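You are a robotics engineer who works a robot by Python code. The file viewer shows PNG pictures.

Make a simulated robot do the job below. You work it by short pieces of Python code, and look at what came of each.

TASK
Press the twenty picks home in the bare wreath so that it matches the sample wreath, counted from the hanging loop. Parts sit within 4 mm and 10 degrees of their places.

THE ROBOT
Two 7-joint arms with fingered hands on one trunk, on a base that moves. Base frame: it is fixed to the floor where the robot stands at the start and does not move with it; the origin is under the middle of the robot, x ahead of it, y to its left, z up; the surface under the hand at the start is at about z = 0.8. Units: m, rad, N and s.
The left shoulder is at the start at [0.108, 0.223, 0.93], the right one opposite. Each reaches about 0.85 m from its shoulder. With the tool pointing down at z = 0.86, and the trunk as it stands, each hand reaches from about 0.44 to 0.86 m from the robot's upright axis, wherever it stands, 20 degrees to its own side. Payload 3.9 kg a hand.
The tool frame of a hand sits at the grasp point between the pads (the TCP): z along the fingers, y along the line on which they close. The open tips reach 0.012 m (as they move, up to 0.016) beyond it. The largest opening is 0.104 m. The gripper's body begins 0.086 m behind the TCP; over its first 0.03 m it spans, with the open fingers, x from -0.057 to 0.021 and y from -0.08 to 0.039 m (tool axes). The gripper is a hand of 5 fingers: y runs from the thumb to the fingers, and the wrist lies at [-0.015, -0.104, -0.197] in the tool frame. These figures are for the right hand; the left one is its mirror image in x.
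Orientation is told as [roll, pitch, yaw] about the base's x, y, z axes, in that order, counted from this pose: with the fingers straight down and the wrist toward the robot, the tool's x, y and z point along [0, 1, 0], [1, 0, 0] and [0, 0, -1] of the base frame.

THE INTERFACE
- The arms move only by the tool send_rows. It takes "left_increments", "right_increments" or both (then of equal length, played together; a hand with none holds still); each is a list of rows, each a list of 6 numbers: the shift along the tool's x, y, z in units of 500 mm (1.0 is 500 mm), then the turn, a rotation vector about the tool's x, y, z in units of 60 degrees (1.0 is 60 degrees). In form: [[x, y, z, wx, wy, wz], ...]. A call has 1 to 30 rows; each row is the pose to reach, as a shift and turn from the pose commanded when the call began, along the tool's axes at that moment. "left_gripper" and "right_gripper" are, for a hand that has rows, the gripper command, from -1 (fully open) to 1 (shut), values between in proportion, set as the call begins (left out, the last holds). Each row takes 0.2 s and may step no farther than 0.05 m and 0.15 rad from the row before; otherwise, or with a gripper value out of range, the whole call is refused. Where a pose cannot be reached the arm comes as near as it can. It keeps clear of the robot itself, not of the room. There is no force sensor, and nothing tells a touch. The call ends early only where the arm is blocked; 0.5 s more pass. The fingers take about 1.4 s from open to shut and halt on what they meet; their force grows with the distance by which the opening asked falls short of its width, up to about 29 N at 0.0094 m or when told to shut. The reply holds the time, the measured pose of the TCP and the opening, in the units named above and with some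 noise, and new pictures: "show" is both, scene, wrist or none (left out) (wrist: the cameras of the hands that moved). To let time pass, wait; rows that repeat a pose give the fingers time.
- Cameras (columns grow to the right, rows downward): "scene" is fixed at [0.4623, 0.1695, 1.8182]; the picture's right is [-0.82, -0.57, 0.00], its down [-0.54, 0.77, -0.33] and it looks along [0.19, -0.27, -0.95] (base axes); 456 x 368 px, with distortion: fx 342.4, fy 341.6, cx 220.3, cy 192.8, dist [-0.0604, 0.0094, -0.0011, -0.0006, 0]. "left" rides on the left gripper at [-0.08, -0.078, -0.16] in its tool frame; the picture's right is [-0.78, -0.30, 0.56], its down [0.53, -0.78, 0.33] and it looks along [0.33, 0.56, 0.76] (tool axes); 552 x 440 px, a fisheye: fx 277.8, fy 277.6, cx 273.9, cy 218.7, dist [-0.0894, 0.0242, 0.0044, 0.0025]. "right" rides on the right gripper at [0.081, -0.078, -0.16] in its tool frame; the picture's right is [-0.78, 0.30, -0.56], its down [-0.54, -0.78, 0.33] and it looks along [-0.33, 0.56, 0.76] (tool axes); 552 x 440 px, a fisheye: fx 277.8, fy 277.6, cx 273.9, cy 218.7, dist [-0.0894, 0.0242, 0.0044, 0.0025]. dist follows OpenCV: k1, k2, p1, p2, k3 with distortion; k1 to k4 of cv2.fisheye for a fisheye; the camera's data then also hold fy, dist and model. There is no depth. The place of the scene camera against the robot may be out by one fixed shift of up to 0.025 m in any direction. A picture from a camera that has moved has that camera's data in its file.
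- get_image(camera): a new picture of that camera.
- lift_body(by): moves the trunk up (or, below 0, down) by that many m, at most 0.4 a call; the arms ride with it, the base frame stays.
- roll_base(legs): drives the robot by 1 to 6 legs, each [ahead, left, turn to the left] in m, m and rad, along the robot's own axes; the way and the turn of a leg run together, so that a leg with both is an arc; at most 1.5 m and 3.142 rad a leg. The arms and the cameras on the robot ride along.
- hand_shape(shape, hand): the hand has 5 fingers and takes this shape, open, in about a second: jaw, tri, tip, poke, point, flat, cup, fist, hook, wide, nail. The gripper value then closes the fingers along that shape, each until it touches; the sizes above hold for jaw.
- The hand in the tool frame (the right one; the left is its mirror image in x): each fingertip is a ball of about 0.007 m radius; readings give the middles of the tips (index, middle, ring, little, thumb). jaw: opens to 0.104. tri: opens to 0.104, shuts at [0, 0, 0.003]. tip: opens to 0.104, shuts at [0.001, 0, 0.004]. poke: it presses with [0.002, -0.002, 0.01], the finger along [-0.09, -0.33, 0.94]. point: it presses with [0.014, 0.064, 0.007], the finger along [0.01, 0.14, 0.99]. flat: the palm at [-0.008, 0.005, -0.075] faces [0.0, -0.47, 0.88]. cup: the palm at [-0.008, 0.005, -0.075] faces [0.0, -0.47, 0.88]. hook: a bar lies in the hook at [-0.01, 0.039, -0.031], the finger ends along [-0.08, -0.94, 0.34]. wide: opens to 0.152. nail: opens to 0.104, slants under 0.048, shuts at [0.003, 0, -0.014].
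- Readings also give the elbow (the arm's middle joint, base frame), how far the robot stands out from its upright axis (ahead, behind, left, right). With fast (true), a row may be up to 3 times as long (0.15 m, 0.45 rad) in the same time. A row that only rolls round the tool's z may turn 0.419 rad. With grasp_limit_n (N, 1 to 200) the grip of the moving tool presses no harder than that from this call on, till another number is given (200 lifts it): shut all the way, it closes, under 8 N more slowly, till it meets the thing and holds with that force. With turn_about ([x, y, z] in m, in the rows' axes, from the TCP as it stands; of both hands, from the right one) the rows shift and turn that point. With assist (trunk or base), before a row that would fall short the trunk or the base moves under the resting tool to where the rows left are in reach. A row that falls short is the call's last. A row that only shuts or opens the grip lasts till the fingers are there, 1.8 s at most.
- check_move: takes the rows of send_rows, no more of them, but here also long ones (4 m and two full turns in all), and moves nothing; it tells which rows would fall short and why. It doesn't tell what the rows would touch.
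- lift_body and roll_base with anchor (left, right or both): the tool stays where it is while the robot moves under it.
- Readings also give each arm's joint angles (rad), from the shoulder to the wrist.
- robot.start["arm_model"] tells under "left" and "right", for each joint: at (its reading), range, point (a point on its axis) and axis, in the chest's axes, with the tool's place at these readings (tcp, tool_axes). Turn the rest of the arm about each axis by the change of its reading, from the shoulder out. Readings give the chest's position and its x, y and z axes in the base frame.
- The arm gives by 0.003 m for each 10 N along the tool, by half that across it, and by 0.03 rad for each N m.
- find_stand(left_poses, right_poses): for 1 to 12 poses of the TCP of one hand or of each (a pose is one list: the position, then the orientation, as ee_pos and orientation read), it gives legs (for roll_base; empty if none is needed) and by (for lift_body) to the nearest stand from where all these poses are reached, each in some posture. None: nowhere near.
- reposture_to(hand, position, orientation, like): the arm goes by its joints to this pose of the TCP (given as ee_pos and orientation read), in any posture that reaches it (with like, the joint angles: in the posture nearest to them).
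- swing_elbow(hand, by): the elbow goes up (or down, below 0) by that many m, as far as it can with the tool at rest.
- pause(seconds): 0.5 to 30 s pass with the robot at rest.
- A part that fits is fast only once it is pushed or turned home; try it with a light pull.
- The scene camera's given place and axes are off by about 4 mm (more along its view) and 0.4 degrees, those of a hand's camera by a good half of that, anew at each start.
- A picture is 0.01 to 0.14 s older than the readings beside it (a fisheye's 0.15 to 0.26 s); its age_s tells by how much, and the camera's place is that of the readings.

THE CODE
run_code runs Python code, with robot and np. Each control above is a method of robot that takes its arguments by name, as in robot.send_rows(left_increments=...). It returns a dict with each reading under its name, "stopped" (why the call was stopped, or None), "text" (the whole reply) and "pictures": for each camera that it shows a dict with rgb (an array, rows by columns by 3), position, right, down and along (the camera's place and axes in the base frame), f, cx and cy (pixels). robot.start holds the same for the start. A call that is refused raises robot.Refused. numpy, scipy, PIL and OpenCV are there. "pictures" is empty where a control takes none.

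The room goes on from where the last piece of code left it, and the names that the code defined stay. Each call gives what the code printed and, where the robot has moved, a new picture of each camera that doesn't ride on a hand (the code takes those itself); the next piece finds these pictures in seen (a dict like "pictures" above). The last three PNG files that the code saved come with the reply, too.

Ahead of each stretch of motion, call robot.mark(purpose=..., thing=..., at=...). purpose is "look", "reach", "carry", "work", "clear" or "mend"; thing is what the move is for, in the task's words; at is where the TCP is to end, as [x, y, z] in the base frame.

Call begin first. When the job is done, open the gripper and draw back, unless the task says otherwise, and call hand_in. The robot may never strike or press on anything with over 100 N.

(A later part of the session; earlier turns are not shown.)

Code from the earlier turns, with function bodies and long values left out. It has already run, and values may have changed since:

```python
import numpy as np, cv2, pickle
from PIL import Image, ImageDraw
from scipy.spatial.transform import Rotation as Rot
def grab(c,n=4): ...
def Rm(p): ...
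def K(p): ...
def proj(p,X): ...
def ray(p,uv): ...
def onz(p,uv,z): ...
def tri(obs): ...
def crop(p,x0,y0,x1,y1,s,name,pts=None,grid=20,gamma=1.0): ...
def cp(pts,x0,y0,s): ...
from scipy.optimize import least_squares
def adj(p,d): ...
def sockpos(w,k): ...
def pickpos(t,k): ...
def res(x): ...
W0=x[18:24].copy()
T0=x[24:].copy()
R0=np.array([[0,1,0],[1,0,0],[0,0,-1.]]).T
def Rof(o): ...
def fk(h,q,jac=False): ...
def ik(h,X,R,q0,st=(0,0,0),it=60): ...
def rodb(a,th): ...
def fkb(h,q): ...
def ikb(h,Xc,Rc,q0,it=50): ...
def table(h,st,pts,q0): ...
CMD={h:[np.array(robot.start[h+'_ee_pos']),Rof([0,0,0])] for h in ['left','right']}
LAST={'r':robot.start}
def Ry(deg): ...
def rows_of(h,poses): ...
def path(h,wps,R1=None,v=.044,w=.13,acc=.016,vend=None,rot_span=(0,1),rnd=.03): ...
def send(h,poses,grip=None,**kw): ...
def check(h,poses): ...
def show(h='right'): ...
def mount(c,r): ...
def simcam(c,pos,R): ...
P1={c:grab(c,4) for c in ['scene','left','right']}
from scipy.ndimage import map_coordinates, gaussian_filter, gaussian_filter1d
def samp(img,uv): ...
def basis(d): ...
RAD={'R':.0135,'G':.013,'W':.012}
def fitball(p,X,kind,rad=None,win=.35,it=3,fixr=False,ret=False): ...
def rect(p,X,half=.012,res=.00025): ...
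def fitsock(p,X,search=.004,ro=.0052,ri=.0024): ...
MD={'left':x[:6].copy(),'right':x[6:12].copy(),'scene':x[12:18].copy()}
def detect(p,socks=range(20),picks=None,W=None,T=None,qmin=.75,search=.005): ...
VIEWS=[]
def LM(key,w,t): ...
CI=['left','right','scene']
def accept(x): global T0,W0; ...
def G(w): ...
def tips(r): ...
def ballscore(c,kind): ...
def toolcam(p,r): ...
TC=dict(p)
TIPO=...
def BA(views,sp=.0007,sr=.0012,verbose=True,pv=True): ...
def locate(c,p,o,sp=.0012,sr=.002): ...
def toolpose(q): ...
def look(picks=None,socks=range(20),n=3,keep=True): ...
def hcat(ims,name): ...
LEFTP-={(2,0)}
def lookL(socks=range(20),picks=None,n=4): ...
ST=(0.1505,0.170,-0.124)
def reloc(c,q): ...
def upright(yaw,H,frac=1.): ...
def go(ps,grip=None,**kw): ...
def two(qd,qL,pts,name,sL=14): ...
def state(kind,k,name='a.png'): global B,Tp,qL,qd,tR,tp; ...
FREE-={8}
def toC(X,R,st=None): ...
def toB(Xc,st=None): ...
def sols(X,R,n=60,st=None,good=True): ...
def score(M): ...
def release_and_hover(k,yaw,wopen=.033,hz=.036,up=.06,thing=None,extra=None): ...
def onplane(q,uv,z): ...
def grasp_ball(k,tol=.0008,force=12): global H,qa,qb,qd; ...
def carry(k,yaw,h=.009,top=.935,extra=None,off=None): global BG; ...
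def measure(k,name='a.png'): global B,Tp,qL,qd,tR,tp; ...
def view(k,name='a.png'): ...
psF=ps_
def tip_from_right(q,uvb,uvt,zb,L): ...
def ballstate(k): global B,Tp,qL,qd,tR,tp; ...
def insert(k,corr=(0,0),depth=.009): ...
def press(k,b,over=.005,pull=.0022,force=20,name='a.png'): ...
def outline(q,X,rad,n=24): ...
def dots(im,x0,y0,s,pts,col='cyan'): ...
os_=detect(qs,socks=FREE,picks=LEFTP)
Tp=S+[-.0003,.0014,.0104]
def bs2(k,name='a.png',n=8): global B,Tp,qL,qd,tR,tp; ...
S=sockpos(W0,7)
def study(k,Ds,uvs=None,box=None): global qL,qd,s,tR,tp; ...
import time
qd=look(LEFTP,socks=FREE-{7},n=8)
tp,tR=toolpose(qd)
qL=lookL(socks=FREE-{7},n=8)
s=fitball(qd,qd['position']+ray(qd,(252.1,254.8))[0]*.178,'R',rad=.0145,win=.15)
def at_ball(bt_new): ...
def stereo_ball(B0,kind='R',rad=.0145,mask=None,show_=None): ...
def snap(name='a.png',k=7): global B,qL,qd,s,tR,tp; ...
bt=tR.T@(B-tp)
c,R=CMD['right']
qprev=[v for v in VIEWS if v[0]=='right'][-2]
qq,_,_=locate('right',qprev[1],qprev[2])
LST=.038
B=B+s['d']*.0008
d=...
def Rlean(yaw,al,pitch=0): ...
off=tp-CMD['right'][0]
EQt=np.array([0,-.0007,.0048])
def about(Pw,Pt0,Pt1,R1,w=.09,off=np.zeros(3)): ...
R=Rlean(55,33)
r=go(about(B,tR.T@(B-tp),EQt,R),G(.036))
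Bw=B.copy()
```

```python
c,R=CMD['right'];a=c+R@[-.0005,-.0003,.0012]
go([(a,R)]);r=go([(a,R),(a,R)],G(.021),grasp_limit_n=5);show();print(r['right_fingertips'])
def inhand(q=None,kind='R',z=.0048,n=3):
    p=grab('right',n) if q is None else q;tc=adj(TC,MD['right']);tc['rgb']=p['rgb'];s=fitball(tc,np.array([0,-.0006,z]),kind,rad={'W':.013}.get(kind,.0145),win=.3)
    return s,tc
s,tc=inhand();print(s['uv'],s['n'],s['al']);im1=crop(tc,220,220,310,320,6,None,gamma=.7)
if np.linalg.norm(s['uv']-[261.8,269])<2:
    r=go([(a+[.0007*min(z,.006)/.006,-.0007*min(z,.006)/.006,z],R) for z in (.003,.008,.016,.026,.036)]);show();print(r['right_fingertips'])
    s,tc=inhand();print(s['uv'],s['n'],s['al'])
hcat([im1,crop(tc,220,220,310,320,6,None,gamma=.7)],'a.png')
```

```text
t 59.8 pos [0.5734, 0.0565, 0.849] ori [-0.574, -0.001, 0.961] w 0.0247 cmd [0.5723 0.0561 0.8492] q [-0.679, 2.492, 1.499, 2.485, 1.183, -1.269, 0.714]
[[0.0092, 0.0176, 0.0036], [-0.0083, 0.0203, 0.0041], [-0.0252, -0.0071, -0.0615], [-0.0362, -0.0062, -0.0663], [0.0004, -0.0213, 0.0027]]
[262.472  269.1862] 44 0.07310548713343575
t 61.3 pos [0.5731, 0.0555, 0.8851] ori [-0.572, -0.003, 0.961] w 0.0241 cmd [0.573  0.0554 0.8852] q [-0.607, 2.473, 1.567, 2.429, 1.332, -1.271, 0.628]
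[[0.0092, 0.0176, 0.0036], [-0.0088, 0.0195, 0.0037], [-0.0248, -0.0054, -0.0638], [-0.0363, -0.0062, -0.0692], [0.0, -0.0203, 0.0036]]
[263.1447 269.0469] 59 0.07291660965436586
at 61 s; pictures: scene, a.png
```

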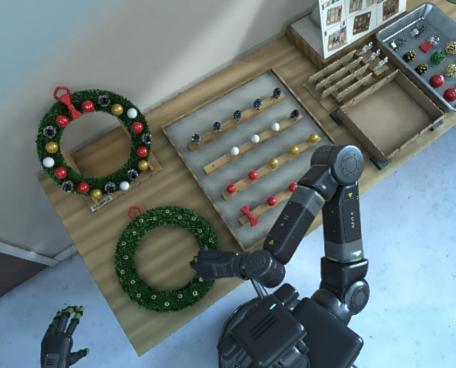

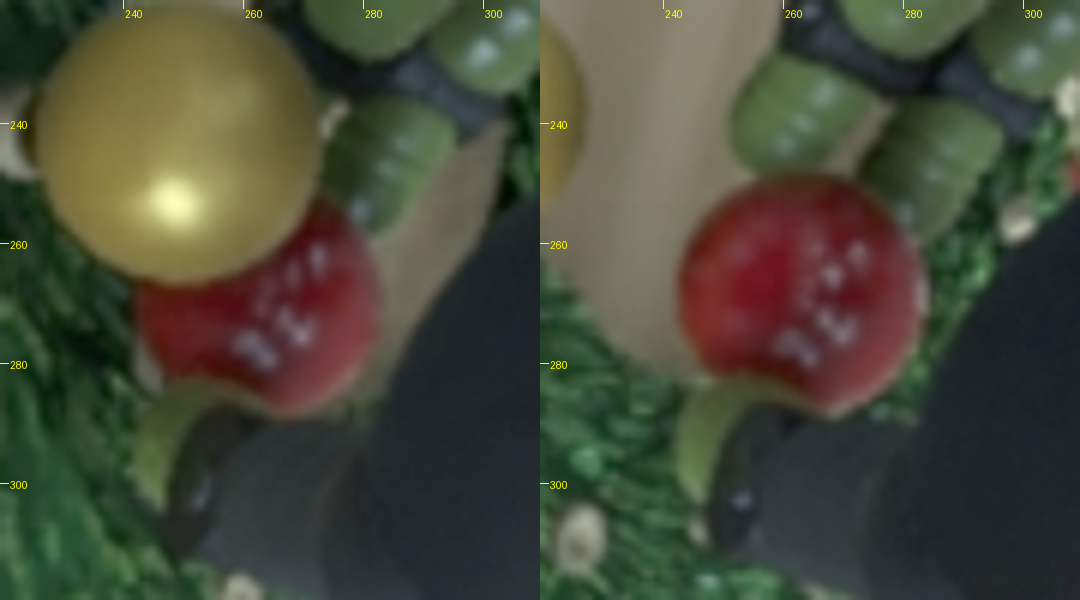

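```python
def both(k=None,n=6):
    qd=look(LEFTP,socks=FREE,n=n);qL=lookL(socks=FREE,n=n);tp,tR=toolpose(qd);return dict(qd=qd,qL=qL,tp=tp,tR=tR,r=LAST['r'])
def ballt(uv,z=.0048):
    tc=adj(TC,MD['right']);d=ray(tc,uv)[0];return tc['position']+d*(z-tc['position'][2])/d[2]
def lcrop(V,X,pts=None,n=30,s=11,name=None,gamma=.65):
    u=proj(V['qL'],X)[0].round().astype(int);return crop(V['qL'],u[0]-n,max(0,u[1]-n),u[0]+n,u[1]+n,s,name,gamma=gamma,grid=5,pts=None if pts is None else proj(V['qL'],pts))
V1=both();bt=ballt(s['uv']);v=np.array([np.cos(np.radians(-37))*np.cos(np.radians(20)),np.sin(np.radians(-37))*np.cos(np.radians(20)),-np.sin(np.radians(20))])
H=dict(kind='R',ball=bt,tip=bt+R.T@v*LST);print(H)
c,R=CMD['right'];R2=upright(35,H);print(Rot.from_matrix(R2@R0.T).as_euler('xyz',degrees=True))
ps=path('right',[c+[.03,.01,.02],[.635,.075,.905]],R2,w=.11,rnd=.03);print(len(ps))
r=go(ps);show();print(r['right_fingertips'])
s,tc=inhand();print(s['uv'],s['n']);V2=both()
ims=[lcrop(V,V['tp']+V['tR']@(H['ball']+H['tip'])/2,[V['tp']+V['tR']@H[k_] for k_ in('ball','tip')]) for V in (V1,V2)];hcat(ims,'a.png')
crop(V2['qd'],220,220,310,320,6,'b.png',gamma=.7)
```

```text
{'kind': 'R', 'ball': array([-0.0009, -0.0003,  0.0048]), 'tip': array([-0.0238, -0.0016,  0.0351])}
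[36.9888 -1.8793 34.3713]
12
t 64.2 pos [0.6356, 0.0754, 0.904] ori [0.65, -0.032, 0.603] w 0.0241 cmd [0.635 0.075 0.905] q [-0.874, 2.304, 1.527, 1.868, 2.208, -0.857, 0.419]
[[0.0092, 0.0176, 0.0036], [-0.0088, 0.0195, 0.0037], [-0.0248, -0.0054, -0.0638], [-0.0363, -0.0062, -0.0692], [0.0, -0.0203, 0.0036]]
[262.5233 268.4763] 68
at 64 s; pictures: scene, a.png, b.png
```

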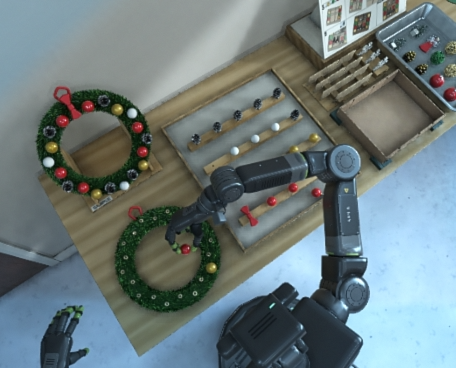

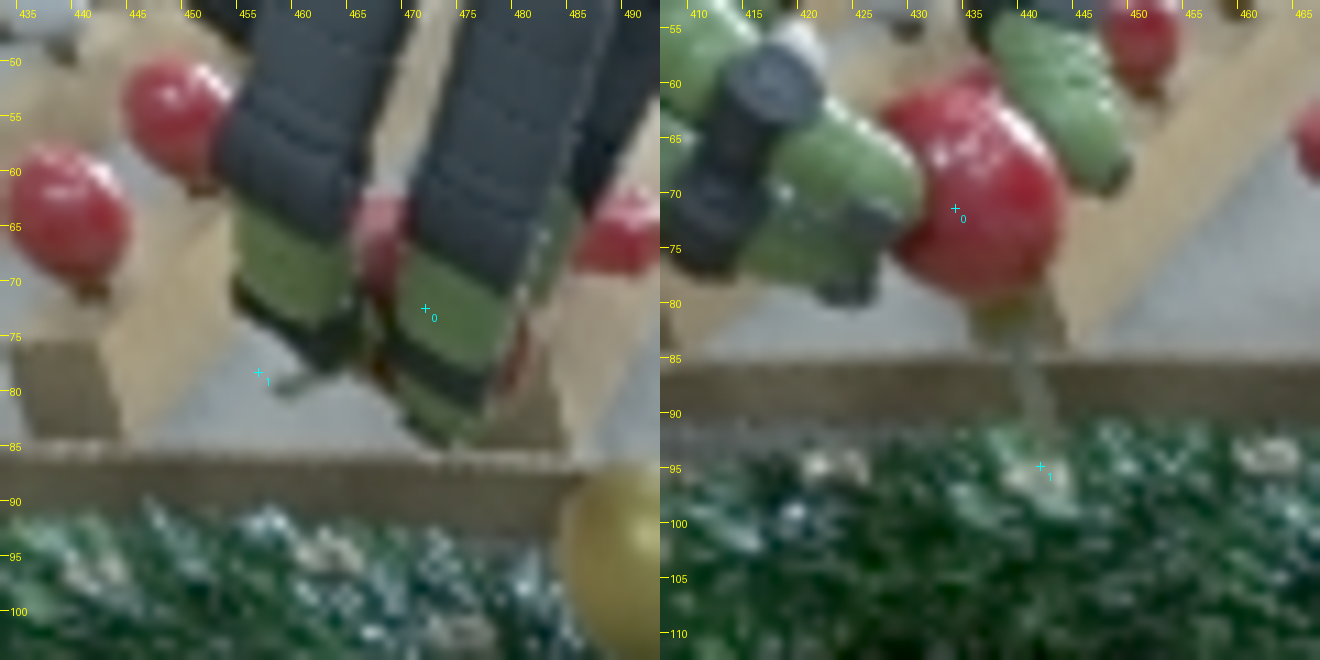

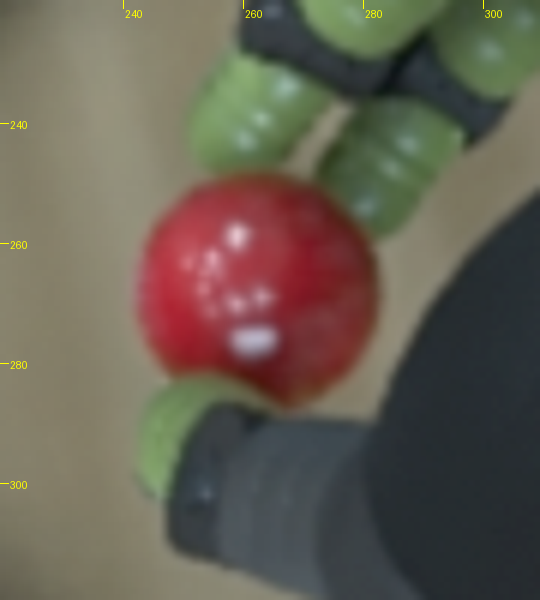

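```python
bt=ballt(s['uv']);H['tip']=H['tip']+bt-H['ball'];H['ball']=bt
c,R=CMD['right'];R3=upright(-20,H)
robot.mark(purpose='look',thing='stem of the red ball pick',at=[.628,.075,.921])
r=go(path('right',[[.628,.075,.921]],R3,w=.12));show()
s,tc=inhand();print(s['uv'],s['n']);V3=both()
def strip(V,Bw,Tw,bg=None,hw=.009,res=.00025,q='qL'):
    q=V[q];ax=(Tw-Bw)/np.linalg.norm(Tw-Bw);los=(Bw+Tw)/2-q['position'];lat=np.cross(los,ax);lat/=np.linalg.norm(lat)
    a=np.arange(-.018,.046,res);l=np.arange(-hw,hw+1e-9,res);X=Bw+a[:,None,None]*ax+l[None,:,None]*lat
    f=lambda q_:samp(q_['rgb'],proj(q,X.reshape(-1,3))).reshape(len(a),len(l),3)
    return f(q),(f(bg) if bg is not None else None),a,l,lat
def stripim(V,hw=.018,s=3,H_=None):
    H_=H_ or H;Bw=V['tp']+V['tR']@H_['ball'];Tw=V['tp']+V['tR']@H_['tip'];I,_,a,l,lat=strip(V,Bw,Tw,hw=hw)
    im=Image.fromarray((255*(I/255)**.7).astype(np.uint8)).resize((I.shape[1]*s,I.shape[0]*s),Image.BICUBIC);d=ImageDraw.Draw(im);cx=I.shape[1]*s/2
    for z in range(-15,46,5):
        y=(z/1000+.018)/.00025*s;d.text((2,y-5),str(z),fill='yellow');d.ellipse([cx-1.5,y-1.5,cx+1.5,y+1.5],fill='cyan')
    for x_ in range(-15,16,5):d.text((cx+x_*4*s-4,2),str(x_),fill='yellow')
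    R_=RAD.get(H_['kind'],.013)/.00025*s;y=.018/.00025*s
    for ph in np.linspace(0,6.28,24):d.point((cx+R_*np.cos(ph),y+R_*np.sin(ph)),fill='cyan');d.point((cx+R_*np.cos(ph)+1,y+R_*np.sin(ph)),fill='cyan')
    return im,V['tR'].T@lat
RAD.update({'R':.0145,'G':.0145,'W':.013})
o=[stripim(V) for V in (V1,V2,V3)];hcat([a for a,b in o],'a.png');print([b for a,b in o])
```

```text
t 66.5 pos [0.6292, 0.075, 0.9224] ori [0.644, -0.034, -0.36] w 0.0248 cmd [0.628 0.075 0.921] q [-0.382, 2.403, 1.25, 2.314, 1.304, -1.012, 2.217]
[263.1148 268.9157] 72
[array([-0.791 , -0.1168, -0.6006]), array([-0.4021,  0.8758, -0.2669]), array([0.3281, 0.9009, 0.2842])]
at 66 s; pictures: scene, a.png
```

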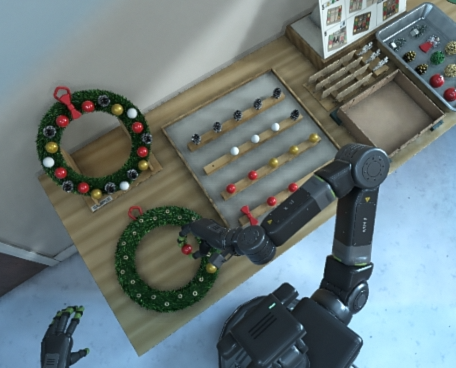

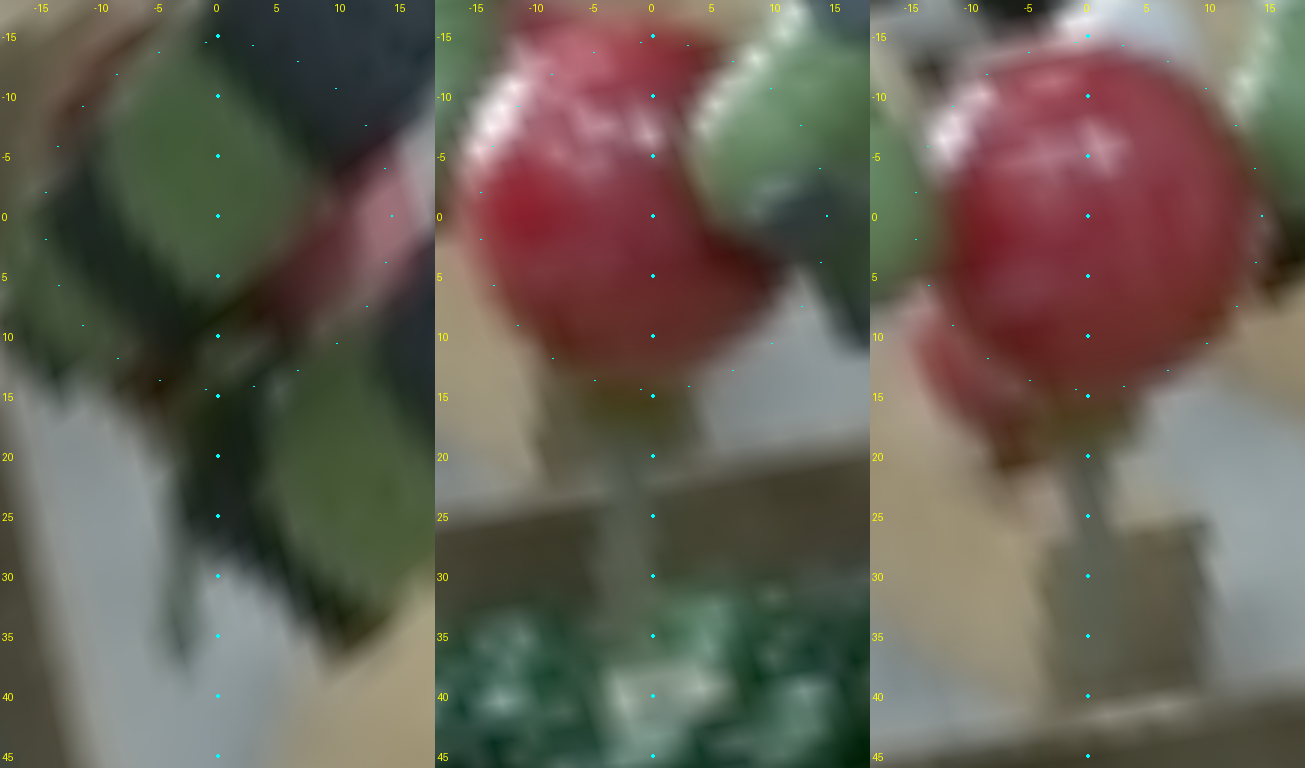

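```python
for V in (V1,V2,V3):
    print('R',sorted(V['qd']['o']),(V['qd']['e']*1e3).round(1),round(V['qd']['rms'],2),'tool-read',((V['tp']-V['r']['right_ee_pos'])*1e3).round(1))
    print('L',len(V['qL']['o']),(V['qL']['e']*1e3).round(1),round(V['qL']['rms'],2),V['qL']['position'],{k:(v['uv']-proj(V['qL'],LM(k,W0,T0))[0]).round(1).tolist() for k,v in V['qL']['o'].items()})
    q=V['qd'];print({k:(v['uv']-proj(q,LM(k,W0,T0))[0]).round(1).tolist() for k,v in q['o'].items()})
crop(V2['qd'],0,0,552,440,2,'a.png',grid=50,pts=[v['uv'] for v in V2['qd']['o'].values()])
```

```text
R [('p', (1, 0)), ('s', 6), ('s', 7), ('s', 9), ('s', 10), ('s', 11), ('s', 12), ('s', 13), ('s', 14)] [ 1.2 -0.4  2.6  0.7  1.9 -2.4] 0.17 tool-read [ 2.6 -0.2 -1. ]
L 16 [-0.7 -0.2 -0.  -3.3  0.5  0.2] 0.19 [0.5959 0.4749 1.0067] {('s', 7): [-0.2, -0.1], ('s', 9): [0.3, 0.1], ('s', 10): [0.3, 0.0], ('s', 11): [0.2, 0.2], ('s', 12): [-0.1, 0.2], ('s', 13): [-0.2, 0.0], ('s', 14): [-0.2, -0.1], ('s', 15): [-0.1, -0.1], ('s', 16): [0.1, -0.1], ('s', 17): [-0.0, -0.1], ('s', 18): [0.1, -0.1], ('s', 19): [0.5, 0.1], ('p', (2, 1)): [-0.1, 0.0], ('p', (2, 2)): [-0.0, -0.5], ('p', (1, 0)): [-0.2, 0.2], ('p', (2, 3)): [-0.2, 0.1]}
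{('s', 6): [-0.2, 0.2], ('s', 7): [-0.1, 0.2], ('s', 9): [-0.1, -0.1], ('s', 10): [0.4, -0.2], ('s', 11): [0.1, 0.0], ('s', 12): [-0.0, 0.3], ('s', 13): [-0.1, -0.1], ('s', 14): [0.1, -0.1], ('p', (1, 0)): [0.0, -0.1]}
R [('s', 5), ('s', 6), ('s', 7), ('s', 9), ('s', 10), ('s', 11), ('s', 12), ('s', 13), ('s', 14), ('s', 15), ('s', 16), ('s', 17)] [ 1.4 -0.8  4.6 -1.9 -1.1 -4.8] 0.17 tool-read [ 3.1 -0.2 -3.7]
L 14 [-0.1  1.6  0.9 -2.4  2.  -0.9] 0.19 [0.596  0.4752 1.0051] {('s', 9): [0.3, 0.0], ('s', 10): [0.3, 0.1], ('s', 11): [0.2, 0.1], ('s', 12): [0.0, 0.3], ('s', 13): [-0.2, -0.0], ('s', 14): [-0.2, -0.2], ('s', 15): [-0.4, -0.1], ('s', 16): [0.2, -0.1], ('s', 17): [0.3, -0.2], ('p', (0, 1)): [-0.2, 0.0], ('p', (1, 2)): [-0.1, 0.0], ('p', (0, 2)): [-0.0, -0.0], ('p', (1, 3)): [-0.3, -0.1], ('p', (1, 4)): [-0.1, 0.2]}
{('s', 5): [-0.1, 0.2], ('s', 6): [-0.3, 0.3], ('s', 7): [0.1, 0.1], ('s', 9): [-0.1, 0.0], ('s', 10): [0.3, -0.1], ('s', 11): [0.1, -0.0], ('s', 12): [0.2, -0.2], ('s', 13): [0.0, 0.1], ('s', 14): [-0.3, 0.0], ('s', 15): [0.0, -0.4], ('s', 16): [-0.1, -0.2], ('s', 17): [-0.0, 0.1]}
R [('p', (2, 1)), ('p', (2, 2)), ('s', 7), ('s', 9), ('s', 10), ('s', 11), ('s', 12), ('s', 13), ('s', 14), ('s', 15), ('s', 16), ('s', 18)] [-0.5 -2.2  2.2  3.6 -2.2 -1.1] 0.25 tool-read [ 1.5 -0.5 -2.3]
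L 15 [-1.3  0.9  0.4 -3.4  0.7 -1.4] 0.18 [0.5963 0.4755 1.0063] {('s', 0): [0.3, -0.1], ('s', 9): [0.5, 0.2], ('s', 10): [0.2, 0.1], ('s', 11): [0.1, 0.2], ('s', 12): [-0.1, 0.1], ('s', 13): [-0.2, -0.0], ('s', 14): [-0.1, -0.0], ('s', 15): [0.0, -0.2], ('s', 16): [-0.2, -0.1], ('s', 17): [0.0, -0.2], ('s', 18): [0.0, -0.1], ('s', 19): [0.3, -0.0], ('p', (0, 1)): [-0.4, 0.2], ('p', (0, 2)): [-0.1, -0.2], ('p', (1, 3)): [-0.3, 0.0]}
{('s', 7): [-0.1, 0.7], ('s', 9): [-0.1, 0.4], ('s', 10): [-0.2, 0.3], ('s', 11): [-0.1, 0.2], ('s', 12): [-0.1, -0.0], ('s', 13): [0.1, -0.1], ('s', 14): [0.3, -0.3], ('s', 15): [0.3, -0.2], ('s', 16): [0.2, -0.2], ('s', 18): [0.4, 0.1], ('p', (2, 1)): [-0.3, -0.3], ('p', (2, 2)): [-0.2, -0.3]}
at 66 s; pictures: a.png
```

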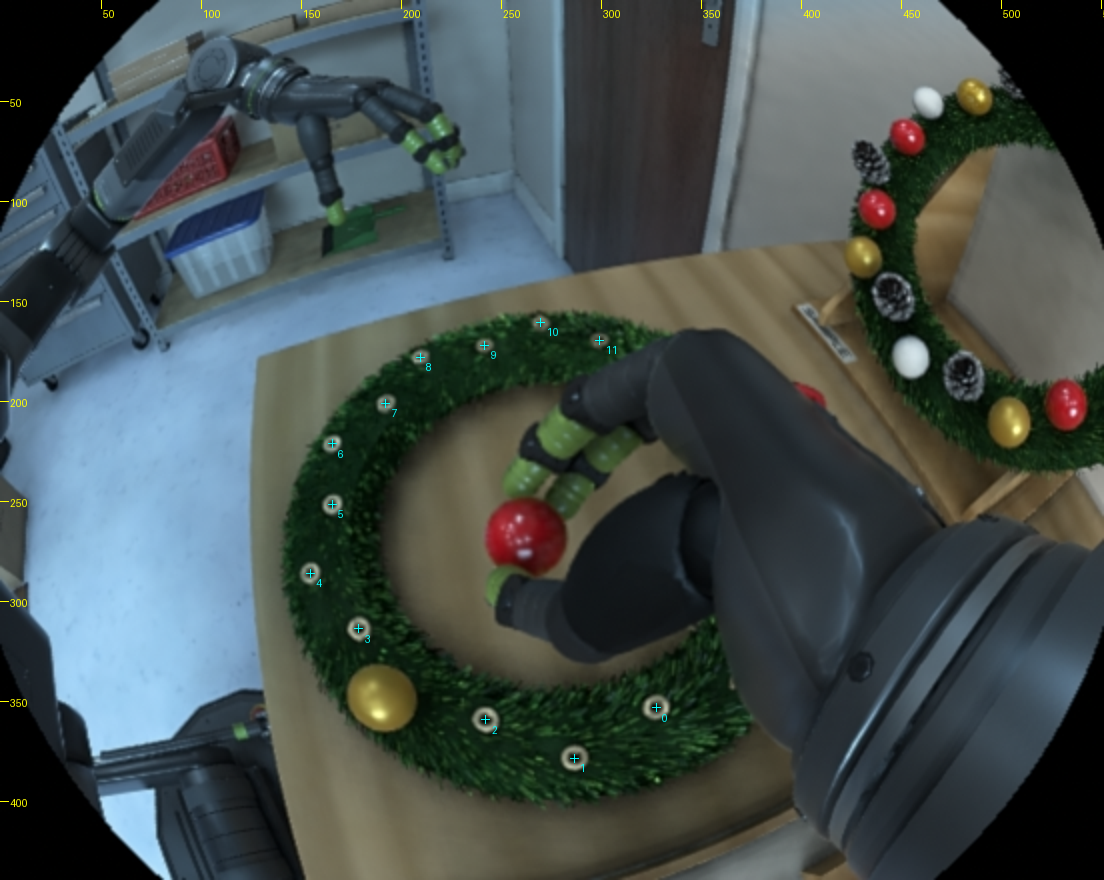

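```python
def scene_wreath(n=8,ret=False):
    p=grab('scene',n);q=adj(p,MD['scene']);o=detect(q,socks=FREE,picks=[],qmin=.8);return p,q,o
q1s=adj(P1['scene'],MD['scene']);o1=detect(q1s,picks=[],qmin=.8)
for nm,(p,q,o) in [('F',(psF,adj(psF,MD['scene']),detect(adj(psF,MD['scene']),socks=FREE,picks=[],qmin=.8))),('now',scene_wreath())]:
    ks=[k for k in o if k in o1];d=np.array([o[k]['X']-o1[k]['X'] for k in ks])[:,:2];P_=np.array([LM(k,W0,T0)[:2]-W0[:2] for k in ks])
    A=np.zeros((2*len(ks),3));A[::2,0]=1;A[1::2,1]=1;A[::2,2]=-P_[:,1];A[1::2,2]=P_[:,0];x_=np.linalg.lstsq(A,d.ravel(),rcond=None)[0];print(nm,len(ks),x_*1e3,(d.ravel()-A@x_).std()*1e3)
for i,v in enumerate(VIEWS):
    q,e,rms=locate(*v);print(i,v[0],len([k for k in v[2] if k[0]=='s']),len([k for k in v[2] if k[0]=='p']),(e*1e3).round(1),round(rms,2))
```

```text
F 19 [-0.3946  0.0773 -2.1213] 0.41261309094828263
now 17 [-1.0608  0.107  -6.5544] 0.46923426758731834
0 left 15 6 [-0.4 -0.2  0.9  0.6 -0.4  0.4] 0.13
1 right 20 12 [-0.2 -0.3 -0.6 -0.3 -0.   0.3] 0.14
2 left 11 11 [-0.3  1.7  1.  -0.2 -0.7 -0.1] 0.17
3 scene 20 13 [ 0.  -0.1 -0.  -0.1  0.   0.1] 0.14
4 left 14 9 [ 0.1 -0.7 -1.  -1.1  0.4 -0.3] 0.18
5 right 20 9 [ 0.8 -0.3 -0.4  2.5 -1.5  0.3] 0.13
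6 right 7 5 [ 0.8  1.1  0.9 -0.   0.1 -0.6] 0.09
7 right 7 1 [ 0.6 -0.5 -0.2 -1.4  0.6 -0.7] 0.07
8 right 7 2 [-0.1  0.1  0.3 -2.2  0.8 -0.7] 0.08
9 right 9 4 [ 0.2 -0.8 -0.3  0.  -0.2 -0.4] 0.12
10 right 17 2 [-1.2  0.8  0.2  0.4  0.8  1.4] 0.23
11 left 13 7 [ 0.5 -0.2 -0.7  0.6  0.8  0.5] 0.11
12 right 12 1 [ 0.7  0.2 -0.5  0.8  1.  -0.7] 0.21
13 right 11 1 [ 0.6 -0.6  0.9  2.4  1.5 -1.7] 0.19
14 right 11 1 [ 0.2 -0.6  1.8  1.2 -0.7  0.5] 0.15
15 right 11 1 [-1.2 -1.9  1.3 -0.1 -0.7 -0.4] 0.18
16 right 11 1 [-1.1 -1.2  1.7  1.9 -0.3  0.2] 0.1
17 right 0 11 [-0.1  0.2 -1.  -0.8 -3.2 -2.6] 0.16
18 right 0 9 [-0.4 -0.9 -2.  -0.1 -0.3  0.8] 0.06
19 right 0 9 [-1.  -1.  -1.3  0.5  0.2  0.5] 0.07
20 right 12 2 [ 0.4 -0.8  2.   3.3  1.1 -1.7] 0.26
21 right 3 8 [ 0.1 -1.   0.7 -1.  -0.4  0.1] 0.16
22 right 1 7 [-0.8  0.6 -0.6 -0.5 -0.7  0.2] 0.11
23 right 1 7 [-1.3  0.3 -0.1 -1.8 -0.1  0.6] 0.15
24 right 1 7 [-1.  -0.3  0.3 -1.6  0.2  0.9] 0.13
25 right 3 7 [-0.6 -0.8  0.5  1.  -0.2  2.1] 0.14
26 right 19 5 [-1.2 -0.1  0.6  1.   2.6  0.5] 0.23
27 right 11 3 [-1.  -0.6 -0.5  2.9 -0.9 -0.1] 0.17
28 right 11 2 [-0.2 -0.2  1.3  3.1  0.  -0.4] 0.21
29 right 12 2 [-0.  -0.3  1.4  3.  -0.2 -0.7] 0.25
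30 right 12 1 [-0.2 -0.9  0.6  3.1 -0.6  0.2] 0.17
31 right 10 1 [ 0.2 -1.2  0.9  1.1  0.7  1.3] 0.16
32 right 12 1 [-0.1 -0.4  1.1  1.8 -0.3 -0.9] 0.14
33 right 12 1 [-0.1 -0.4  1.1  1.8 -0.3 -0.9] 0.14
34 right 10 2 [ 0.5 -1.1  1.7  2.3  0.2  0.9] 0.14
35 right 10 2 [ 0.5 -1.1  1.7  2.3  0.2  0.9] 0.14
36 right 11 1 [ 0.8  0.1  1.5  4.3  0.6 -2.5] 0.2
37 right 11 1 [-0.5  0.5  3.   2.8  1.  -1.5] 0.26
38 right 11 1 [-0.5  0.5  3.   2.8  1.  -1.4] 0.26
39 right 10 1 [-0.6 -0.7  2.6  2.6 -1.2 -1.5] 0.22
40 right 5 1 [ 0.6  0.4  1.7 -2.8 -1.6  5.6] 0.19
41 right 8 1 [ 1.2 -0.4  2.6  0.7  1.9 -2.4] 0.17
42 right 12 0 [ 1.4 -0.8  4.6 -1.9 -1.1 -4.8] 0.17
43 right 10 2 [-0.5 -2.2  2.2  3.6 -2.2 -1.1] 0.25
at 66 s; pictures: none, as the robot has not moved
```

```python
from scipy.sparse import lil_matrix
def BA2(views,ep,sp=.0008,sr=.0015):
    n=len(views);ne=max(ep);obs=[(list(o.keys()),np.array([v['uv'] for v in o.values()]),np.array([.28 if k[0]=='s' else .18 for k in o])) for c,p,o in views];o0=34+3*ne
    def wof(x,e):
        w=x[18:24].copy()
        if e:w[[0,1,3]]+=x[34+3*(e-1):34+3*e]
        return w
    def res(x):
        t=x[24:34];r=[];L={}
        for i,(c,p,o) in enumerate(views):
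            j=CI.index(c);e=x[o0+6*i:o0+6+6*i];q=adj(p,x[6*j:6*j+6]+e);ks,uv,sg=obs[i];w=wof(x,ep[i])
            for k in ks:
                if (k,ep[i]) not in L:L[k,ep[i]]=LM(k,w,t)
            r.append(((proj(q,[L[k,ep[i]] for k in ks])-uv)/sg[:,None]).ravel());f=1 if c!='scene' else 30;r.append(np.r_[e[:3]/sp,e[3:]/sr]*f)
        r.append(((proj(adj(TC,x[6:12]),[a for a,b in TIPO])-[b for a,b in TIPO])/1.2).ravel())
        r+=[x[:3]/.0025,x[3:6]/.004,x[6:9]/.0025,x[9:12]/.004,x[12:15]/.015,x[15:18]/.007,(t[8:10]-T0[8:10]-(t[5]-T0[5]))/.001,(t[3:5]-[.1,.08])/.0001,(x[22:24]-[.135,.121])/.0002]
        return np.concatenate(r)
    x0=np.r_[MD['left'],MD['right'],MD['scene'],W0,T0,np.zeros(3*ne+6*n)];m=len(res(x0));Sp_=lil_matrix((m,len(x0)),dtype=int);Sp_[:,:o0]=1;a=0
    for i in range(n):b=a+2*len(obs[i][0])+6;Sp_[a:b,o0+6*i:o0+6*i+6]=1;a=b
    from scipy.optimize._numdiff import approx_derivative,group_columns
    g=group_columns(Sp_);jac=lambda x:approx_derivative(res,x,method='2-point',abs_step=1e-6,sparsity=(Sp_,g)).toarray()
    S_=least_squares(res,x0,jac=jac,x_scale=1e-3,loss='soft_l1',f_scale=2.5,max_nfev=12);x=S_.x;sd=np.sqrt(np.diag(np.linalg.inv(S_.jac.T@S_.jac)))
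    print('mount',x[:18].reshape(3,6).round(4)*1000,'\nsd',sd[:12].round(4)*1000,'\nW',x[18:24],'\nT',x[24:34],'\nepochs',x[34:o0].reshape(-1,3)*1e3,'rms',np.sqrt(np.mean(S_.fun**2)),'e std',x[o0:].reshape(-1,6).std(0)*1e3)
    return x,wof(x,ne)
pn,qn,on=scene_wreath();on=detect(qn,socks=FREE,picks=LEFTP,qmin=.8)
sel=list(range(0,13))+[17,18,19,20,21,22,24,25,26,27]+[41,42,43];vs=[VIEWS[i] for i in sel];ep=[0 if i<13 else 1 if i<28 else 2 for i in sel]
vs+=[('scene',psF,os_),('scene',pn,on)]+[('left',V['qL']['raw'],V['qL']['o']) for V in (V1,V2,V3)];ep+=[1,2,2,2,2]
t=time.time();x,wn=BA2(vs,ep);print(time.time()-t,wn)
```

```text
mount [[  2.    3.1   1.1  -4.5   0.    3.4]
 [  2.9   2.8   1.1  -1.3   0.9  -1.6]
 [  5.5 -18.4  -2.3   0.2   2.4   1.8]] 
sd [0.6 0.7 0.8 0.9 0.9 0.8 0.4 0.4 0.7 0.6 0.7 0.7] 
W [ 0.6811  0.1173  0.8283 -0.2868  0.135   0.121 ] 
T [ 0.5491 -0.117  -0.3844  0.1     0.08    0.8495  0.8496  0.8481  0.8527  0.8433] 
epochs [[-0.426  -0.017  -2.9524]
 [-0.8999  0.0485 -4.2977]] rms 0.6433788563525282 e std [0.5295 0.7568 0.9713 1.0675 0.7583 0.7754]
6.367643117904663 [ 0.6802  0.1173  0.8283 -0.2911  0.135   0.121 ]
at 66 s; pictures: none, as the robot has not moved
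```

```python
accept(x);W0=wn.copy()
PLACED={8:('G',.0183)}
def LM(key,w,t):
    if key[0]=='b':return sockpos(w,key[1])+[0,0,PLACED[key[1]][1]]
    return sockpos(w,key[1]) if key[0]=='s' else pickpos(t,key[1])
def detect_b(p,skip=()):
    o={}
    for k,(kind,h) in PLACED.items():
        if kind not in 'RGW' or k in skip:continue
        X=LM(('b',k),W0,T0);d=X-p['position'];u=proj(p,X)[0]
        if d@p['along']<.3*np.linalg.norm(d) or u.min()<12 or u[0]>p['rgb'].shape[1]-12 or u[1]>p['rgb'].shape[0]-12:continue
        s=fitball(p,X,kind,win=.25)
        if s and s['n']>=58 and abs(np.sin(s['al'])*np.linalg.norm(d)/RAD[kind]-1)<.08 and np.linalg.norm(s['uv']-u)<6:o[('b',k)]=s
    return o
def locate(c,p,o,sp=.0013,sr=.002):
    ks=list(o);L=[LM(k,W0,T0) for k in ks];uv=np.array([o[k]['uv'] for k in ks]);sg=np.array([{'s':.25,'b':.25,'p':.2}[k[0]] for k in ks])[:,None]
    f=lambda e:np.r_[((proj(adj(p,MD[c]+e),L)-uv)/sg).ravel(),e[:3]/sp,e[3:]/sr]
    S=least_squares(f,np.zeros(6),x_scale=1e-3,loss='soft_l1',f_scale=2);return adj(p,MD[c]+S.x),S.x,np.sqrt(np.mean(S.fun[:-6]**2))*.25
def fix(c,p,skip=(),picks=()):
    q=adj(p,MD[c]);e=np.zeros(6);rms=-1
    for it in range(2):
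        o=detect(q,socks=FREE-set(skip),picks=list(picks),qmin=.74,search=.005 if it==0 else .002);o.update(detect_b(q,skip))
        if len(o)>=2:q,e,rms=locate(c,p,o)
    q.update(o=o,e=e,rms=rms,raw=p);return q
def both(skip=(),n=6,raws=None):
    pr,pl=raws or (grab('right',n),grab('left',n));qd=fix('right',pr,skip);qL=fix('left',pl,skip);tp,tR=toolpose(qd);return dict(qd=qd,qL=qL,tp=tp,tR=tR,r=LAST['r'],cmd=CMD['right'][0].copy())
rawR=[VIEWS[i][1] for i in (41,42,43)]
VV=[both(raws=(pr,V['qL']['raw'])) for pr,V in zip(rawR,(V1,V2,V3))];ims=[]
for V in VV:
    qd,qL=V['qd'],V['qL'];Bs,s,dr=stereo_ball(V['tp']+V['tR']@H['ball']);print(len(qd['o']),round(qd['rms'],2),(qd['e']*1e3).round(1),len(qL['o']),round(qL['rms'],2),qL['position'],'ball',V['tR'].T@(Bs-V['tp'])*1e3,s['uv'],dr*1e3)
    b_=ballt(s['uv'],.004);ims.append(stripim(V,H_=dict(kind='R',ball=b_,tip=b_+H['tip']-H['ball']+[.0008,0,.0006]))[0])
hcat(ims,'a.png')
```

```text
10 0.23 [-0.3 -0.5  1.1 -0.2  2.4  0.2] 12 0.08 [0.5943 0.4743 1.0052] ball [ 0.3264 -1.9501  1.5948] [263.1355 268.9935] 5.79867926719646
13 0.16 [ 0.4  0.3  3.6 -3.   0.3 -0.9] 14 0.12 [0.5943 0.474  1.0043] ball [-0.1112 -0.8152  3.7413] [262.5272 268.4652] 4.90046025792426
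16 0.14 [-0.4 -1.9  1.2  2.  -0.9 -0.6] 12 0.08 [0.5948 0.4745 1.0049] ball [-1.5532 -0.048   5.5811] [263.1137 268.9684] 2.344020543492642
at 66 s; pictures: a.png
```

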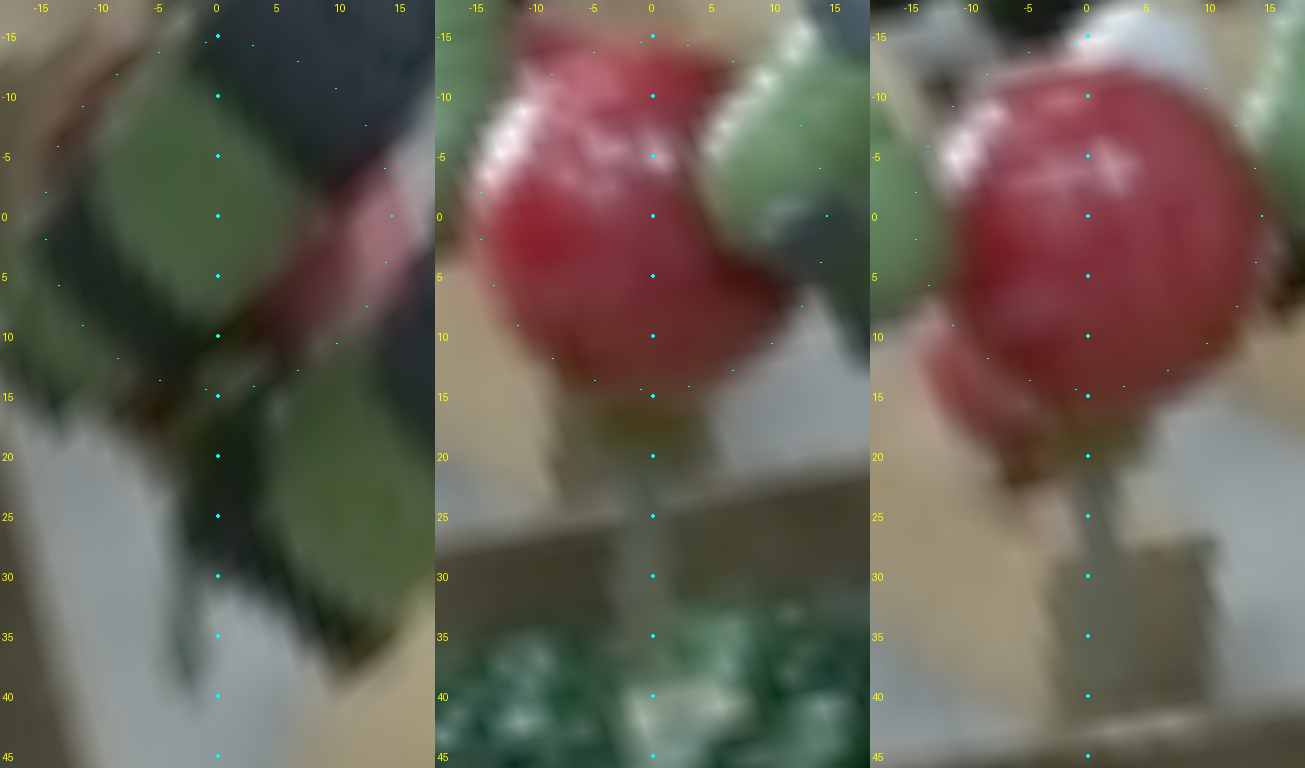

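```python
b_=ballt([262.9,268.8],.0052);dv=H['tip']-H['ball']+[.001,0,.0007];dv*=.0385/np.linalg.norm(dv);H.update(ball=b_,tip=b_+dv);print(H)
S=sockpos(W0,7);R=upright(40,H);off=VV[1]['tp']-np.array([.635,.075,.905]);print(off);off=np.array([.0018,.0003,-.002])
tgt=S+[0,0,.007]-R@H['tip']-off
robot.mark(purpose='mend',thing='red ball pick into socket 7',at=(tgt-[0,0,.022]).tolist())
r=go(path('right',[tgt+[0,0,.03],tgt],R,w=.12,rot_span=(0,.8),rnd=.025));show()
def hover(k,name='a.png'):
    global qd,qL,tp,tR,B,Tp,V
    V=both(skip=(k,));qd,qL,tp,tR=V['qd'],V['qL'],V['tp'],V['tR'];S=sockpos(W0,k);kind=H['kind'];B=tp+tR@H['ball']
    if kind in 'RGW':
        Bs,s,dr=stereo_ball(B,kind,RAD[kind]);Bn=qd['position']+s['d']*((B-qd['position'])@s['d']);dl=tR.T@(Bn-B);H['ball']=H['ball']+dl;H['tip']=H['tip']+dl
        print('px',s['uv'].round(2),'shift',(dl*1e3).round(1),'stereo-model',((Bs-Bn)*1e3).round(1))
    B=tp+tR@H['ball'];Tp=tp+tR@H['tip'];print('n',len(qd['o']),round(qd['rms'],2),len(qL['o']),round(qL['rms'],2),'tool-cmd',((tp-V['cmd'])*1e3).round(1),'tip-sock',((Tp-S)*1e3).round(1),'head-sock',((B-S)*1e3).round(1))
    im,lat=stripim(V);print('strip +x is world',(tR@lat).round(2));v=proj(qd,Tp)[0].round().astype(int)
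    hcat([im,crop(qd,v[0]-18,v[1]-18,v[0]+18,v[1]+18,20,None,gamma=.7,pts=proj(qd,[B,Tp,S]),grid=5)],name)
hover(7)
```

```text
{'kind': 'R', 'ball': array([-0.0012, -0.0002,  0.0052]), 'tip': array([-0.0233, -0.0015,  0.0367])}
[ 0.002  -0.0005 -0.0046]
t 69.1 pos [0.5834, 0.043, 0.8816] ori [0.615, -0.036, 0.689] w 0.0241 cmd [0.5836 0.0421 0.8807] q [-0.838, 2.147, 1.452, 2.028, 2.269, -0.862, 0.278]
px [262.43 269.  ] shift [ 0.2 -0.2  0.2] stereo-model [-0.3 -0.5  1.1]
n 13 0.24 12 0.14 tool-cmd [ 1.  -0.5 -1. ] tip-sock [-1.1 -0.7  7.9] head-sock [-1.2 -0.7 46.4]
strip +x is world [ 1.   -0.03  0.  ]
at 69 s; pictures: scene, a.png
```

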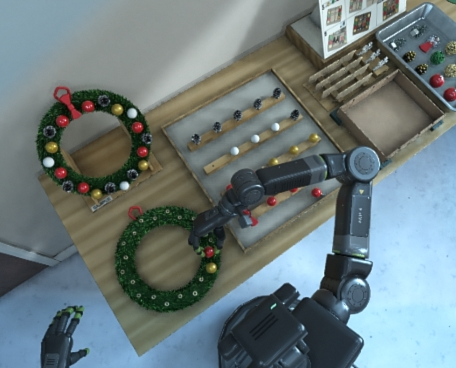

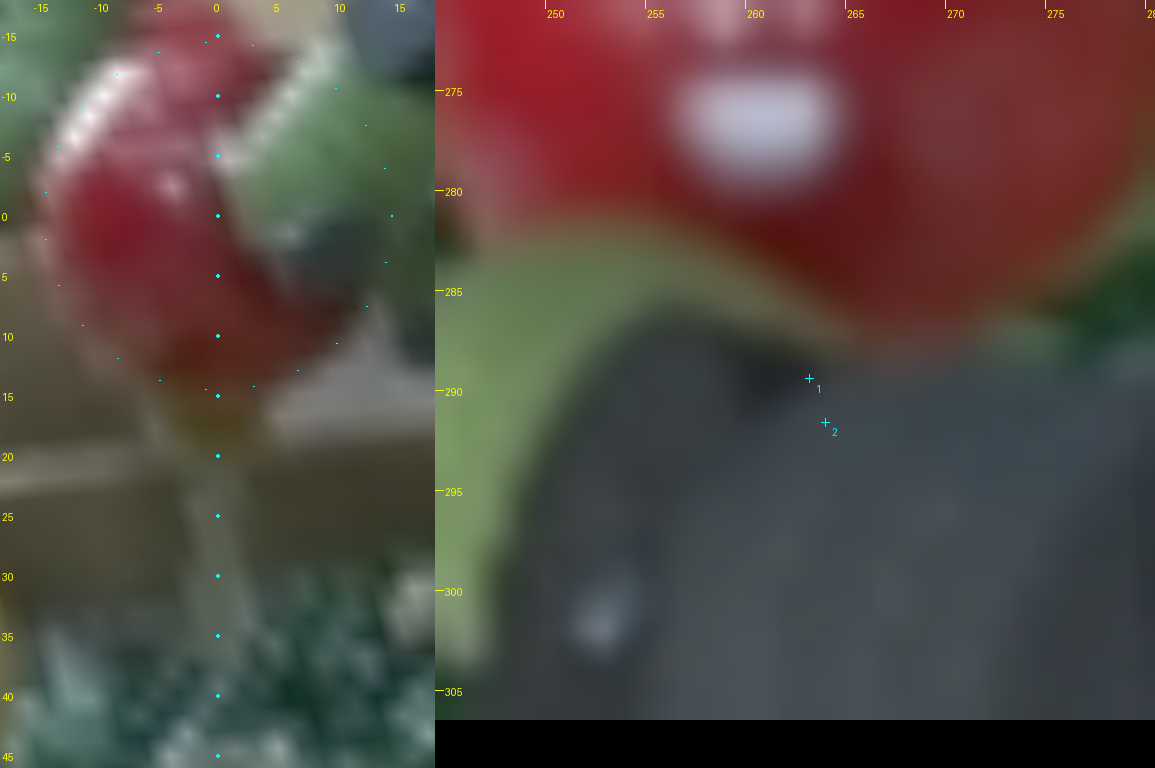

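```python
c,R=CMD['right'];a=c+[.0008,.0009,0]
r=go([(a-[0,0,z],R) for z in (.002,.005,.008,.011)]);show();print(r['right_fingertips']);hover(7)
```

```text
t 70.2 pos [0.5853, 0.0419, 0.8696] ori [0.615, -0.036, 0.689] w 0.024 cmd [0.5844 0.043  0.8697] q [-0.853, 2.145, 1.435, 2.037, 2.255, -0.838, 0.267]
[[0.0091, 0.0182, 0.0035], [-0.0096, 0.0185, 0.004], [-0.0244, -0.0051, -0.0635], [-0.0373, -0.0067, -0.0698], [0.0004, -0.0208, 0.0028]]
px [262.24 269.  ] shift [ 0.1 -0.   0.1] stereo-model [-0.2 -0.3  0.7]
n 13 0.18 11 0.11 tool-cmd [ 1.3 -0.6  0.2] tip-sock [-0.1  0.1 -1.8] head-sock [-0.1  0.1 36.7]
strip +x is world [ 1.   -0.02  0.  ]
at 70 s; pictures: scene, a.png
```

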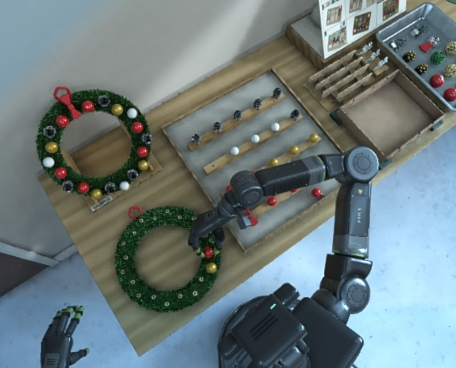

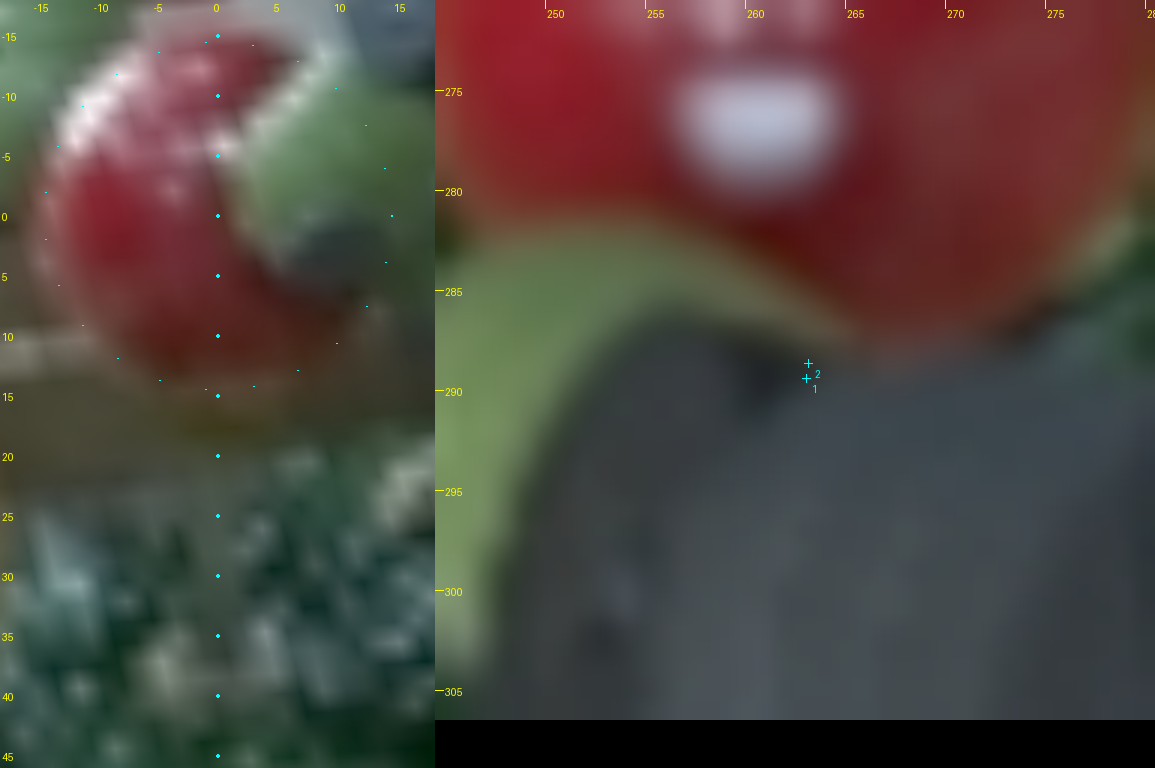

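```python
c,R=CMD['right']
r=go([(c-[0,0,z],R) for z in (.002,.004)]);show();b0=H['ball'].copy();hover(7,'a.png')
if np.linalg.norm(H['ball']-b0)<.0006:
    c,R=CMD['right'];r=go([(c-[0,0,z],R) for z in (.002,.004,.006)]);show();hover(7,'b.png')
print(r['right_fingertips'])
```

```text
t 70.9 pos [0.584, 0.043, 0.8661] ori [0.615, -0.036, 0.689] w 0.0253 cmd [0.5844 0.043  0.8657] q [-0.859, 2.143, 1.429, 2.039, 2.25, -0.831, 0.262]
px [262.58 268.9 ] shift [-0.2  0.1 -0.1] stereo-model [-0.2 -0.3  0.7]
n 14 0.17 11 0.11 tool-cmd [ 1.5 -0.5 -0.4] tip-sock [ 0.3  0.2 -6.4] head-sock [ 0.3  0.1 32.1]
strip +x is world [ 1.   -0.02  0.  ]
t 71.9 pos [0.5844, 0.0434, 0.8603] ori [0.615, -0.036, 0.689] w 0.0254 cmd [0.5844 0.043  0.8597] q [-0.867, 2.143, 1.422, 2.044, 2.241, -0.82, 0.258]
px [262.51 268.82] shift [0.1 0.  0. ] stereo-model [-0.5 -0.8  1.8]
n 14 0.2 13 0.11 tool-cmd [ 1.7 -0.2 -0.4] tip-sock [  0.5   0.6 -12.4] head-sock [ 0.4  0.6 26.1]
strip +x is world [ 1.   -0.02  0.  ]
[[0.0091, 0.0182, 0.0035], [-0.0096, 0.0185, 0.004], [-0.0244, -0.0051, -0.0635], [-0.0373, -0.0067, -0.0698], [0.0004, -0.0208, 0.0028]]
at 72 s; pictures: scene, a.png, b.png
```

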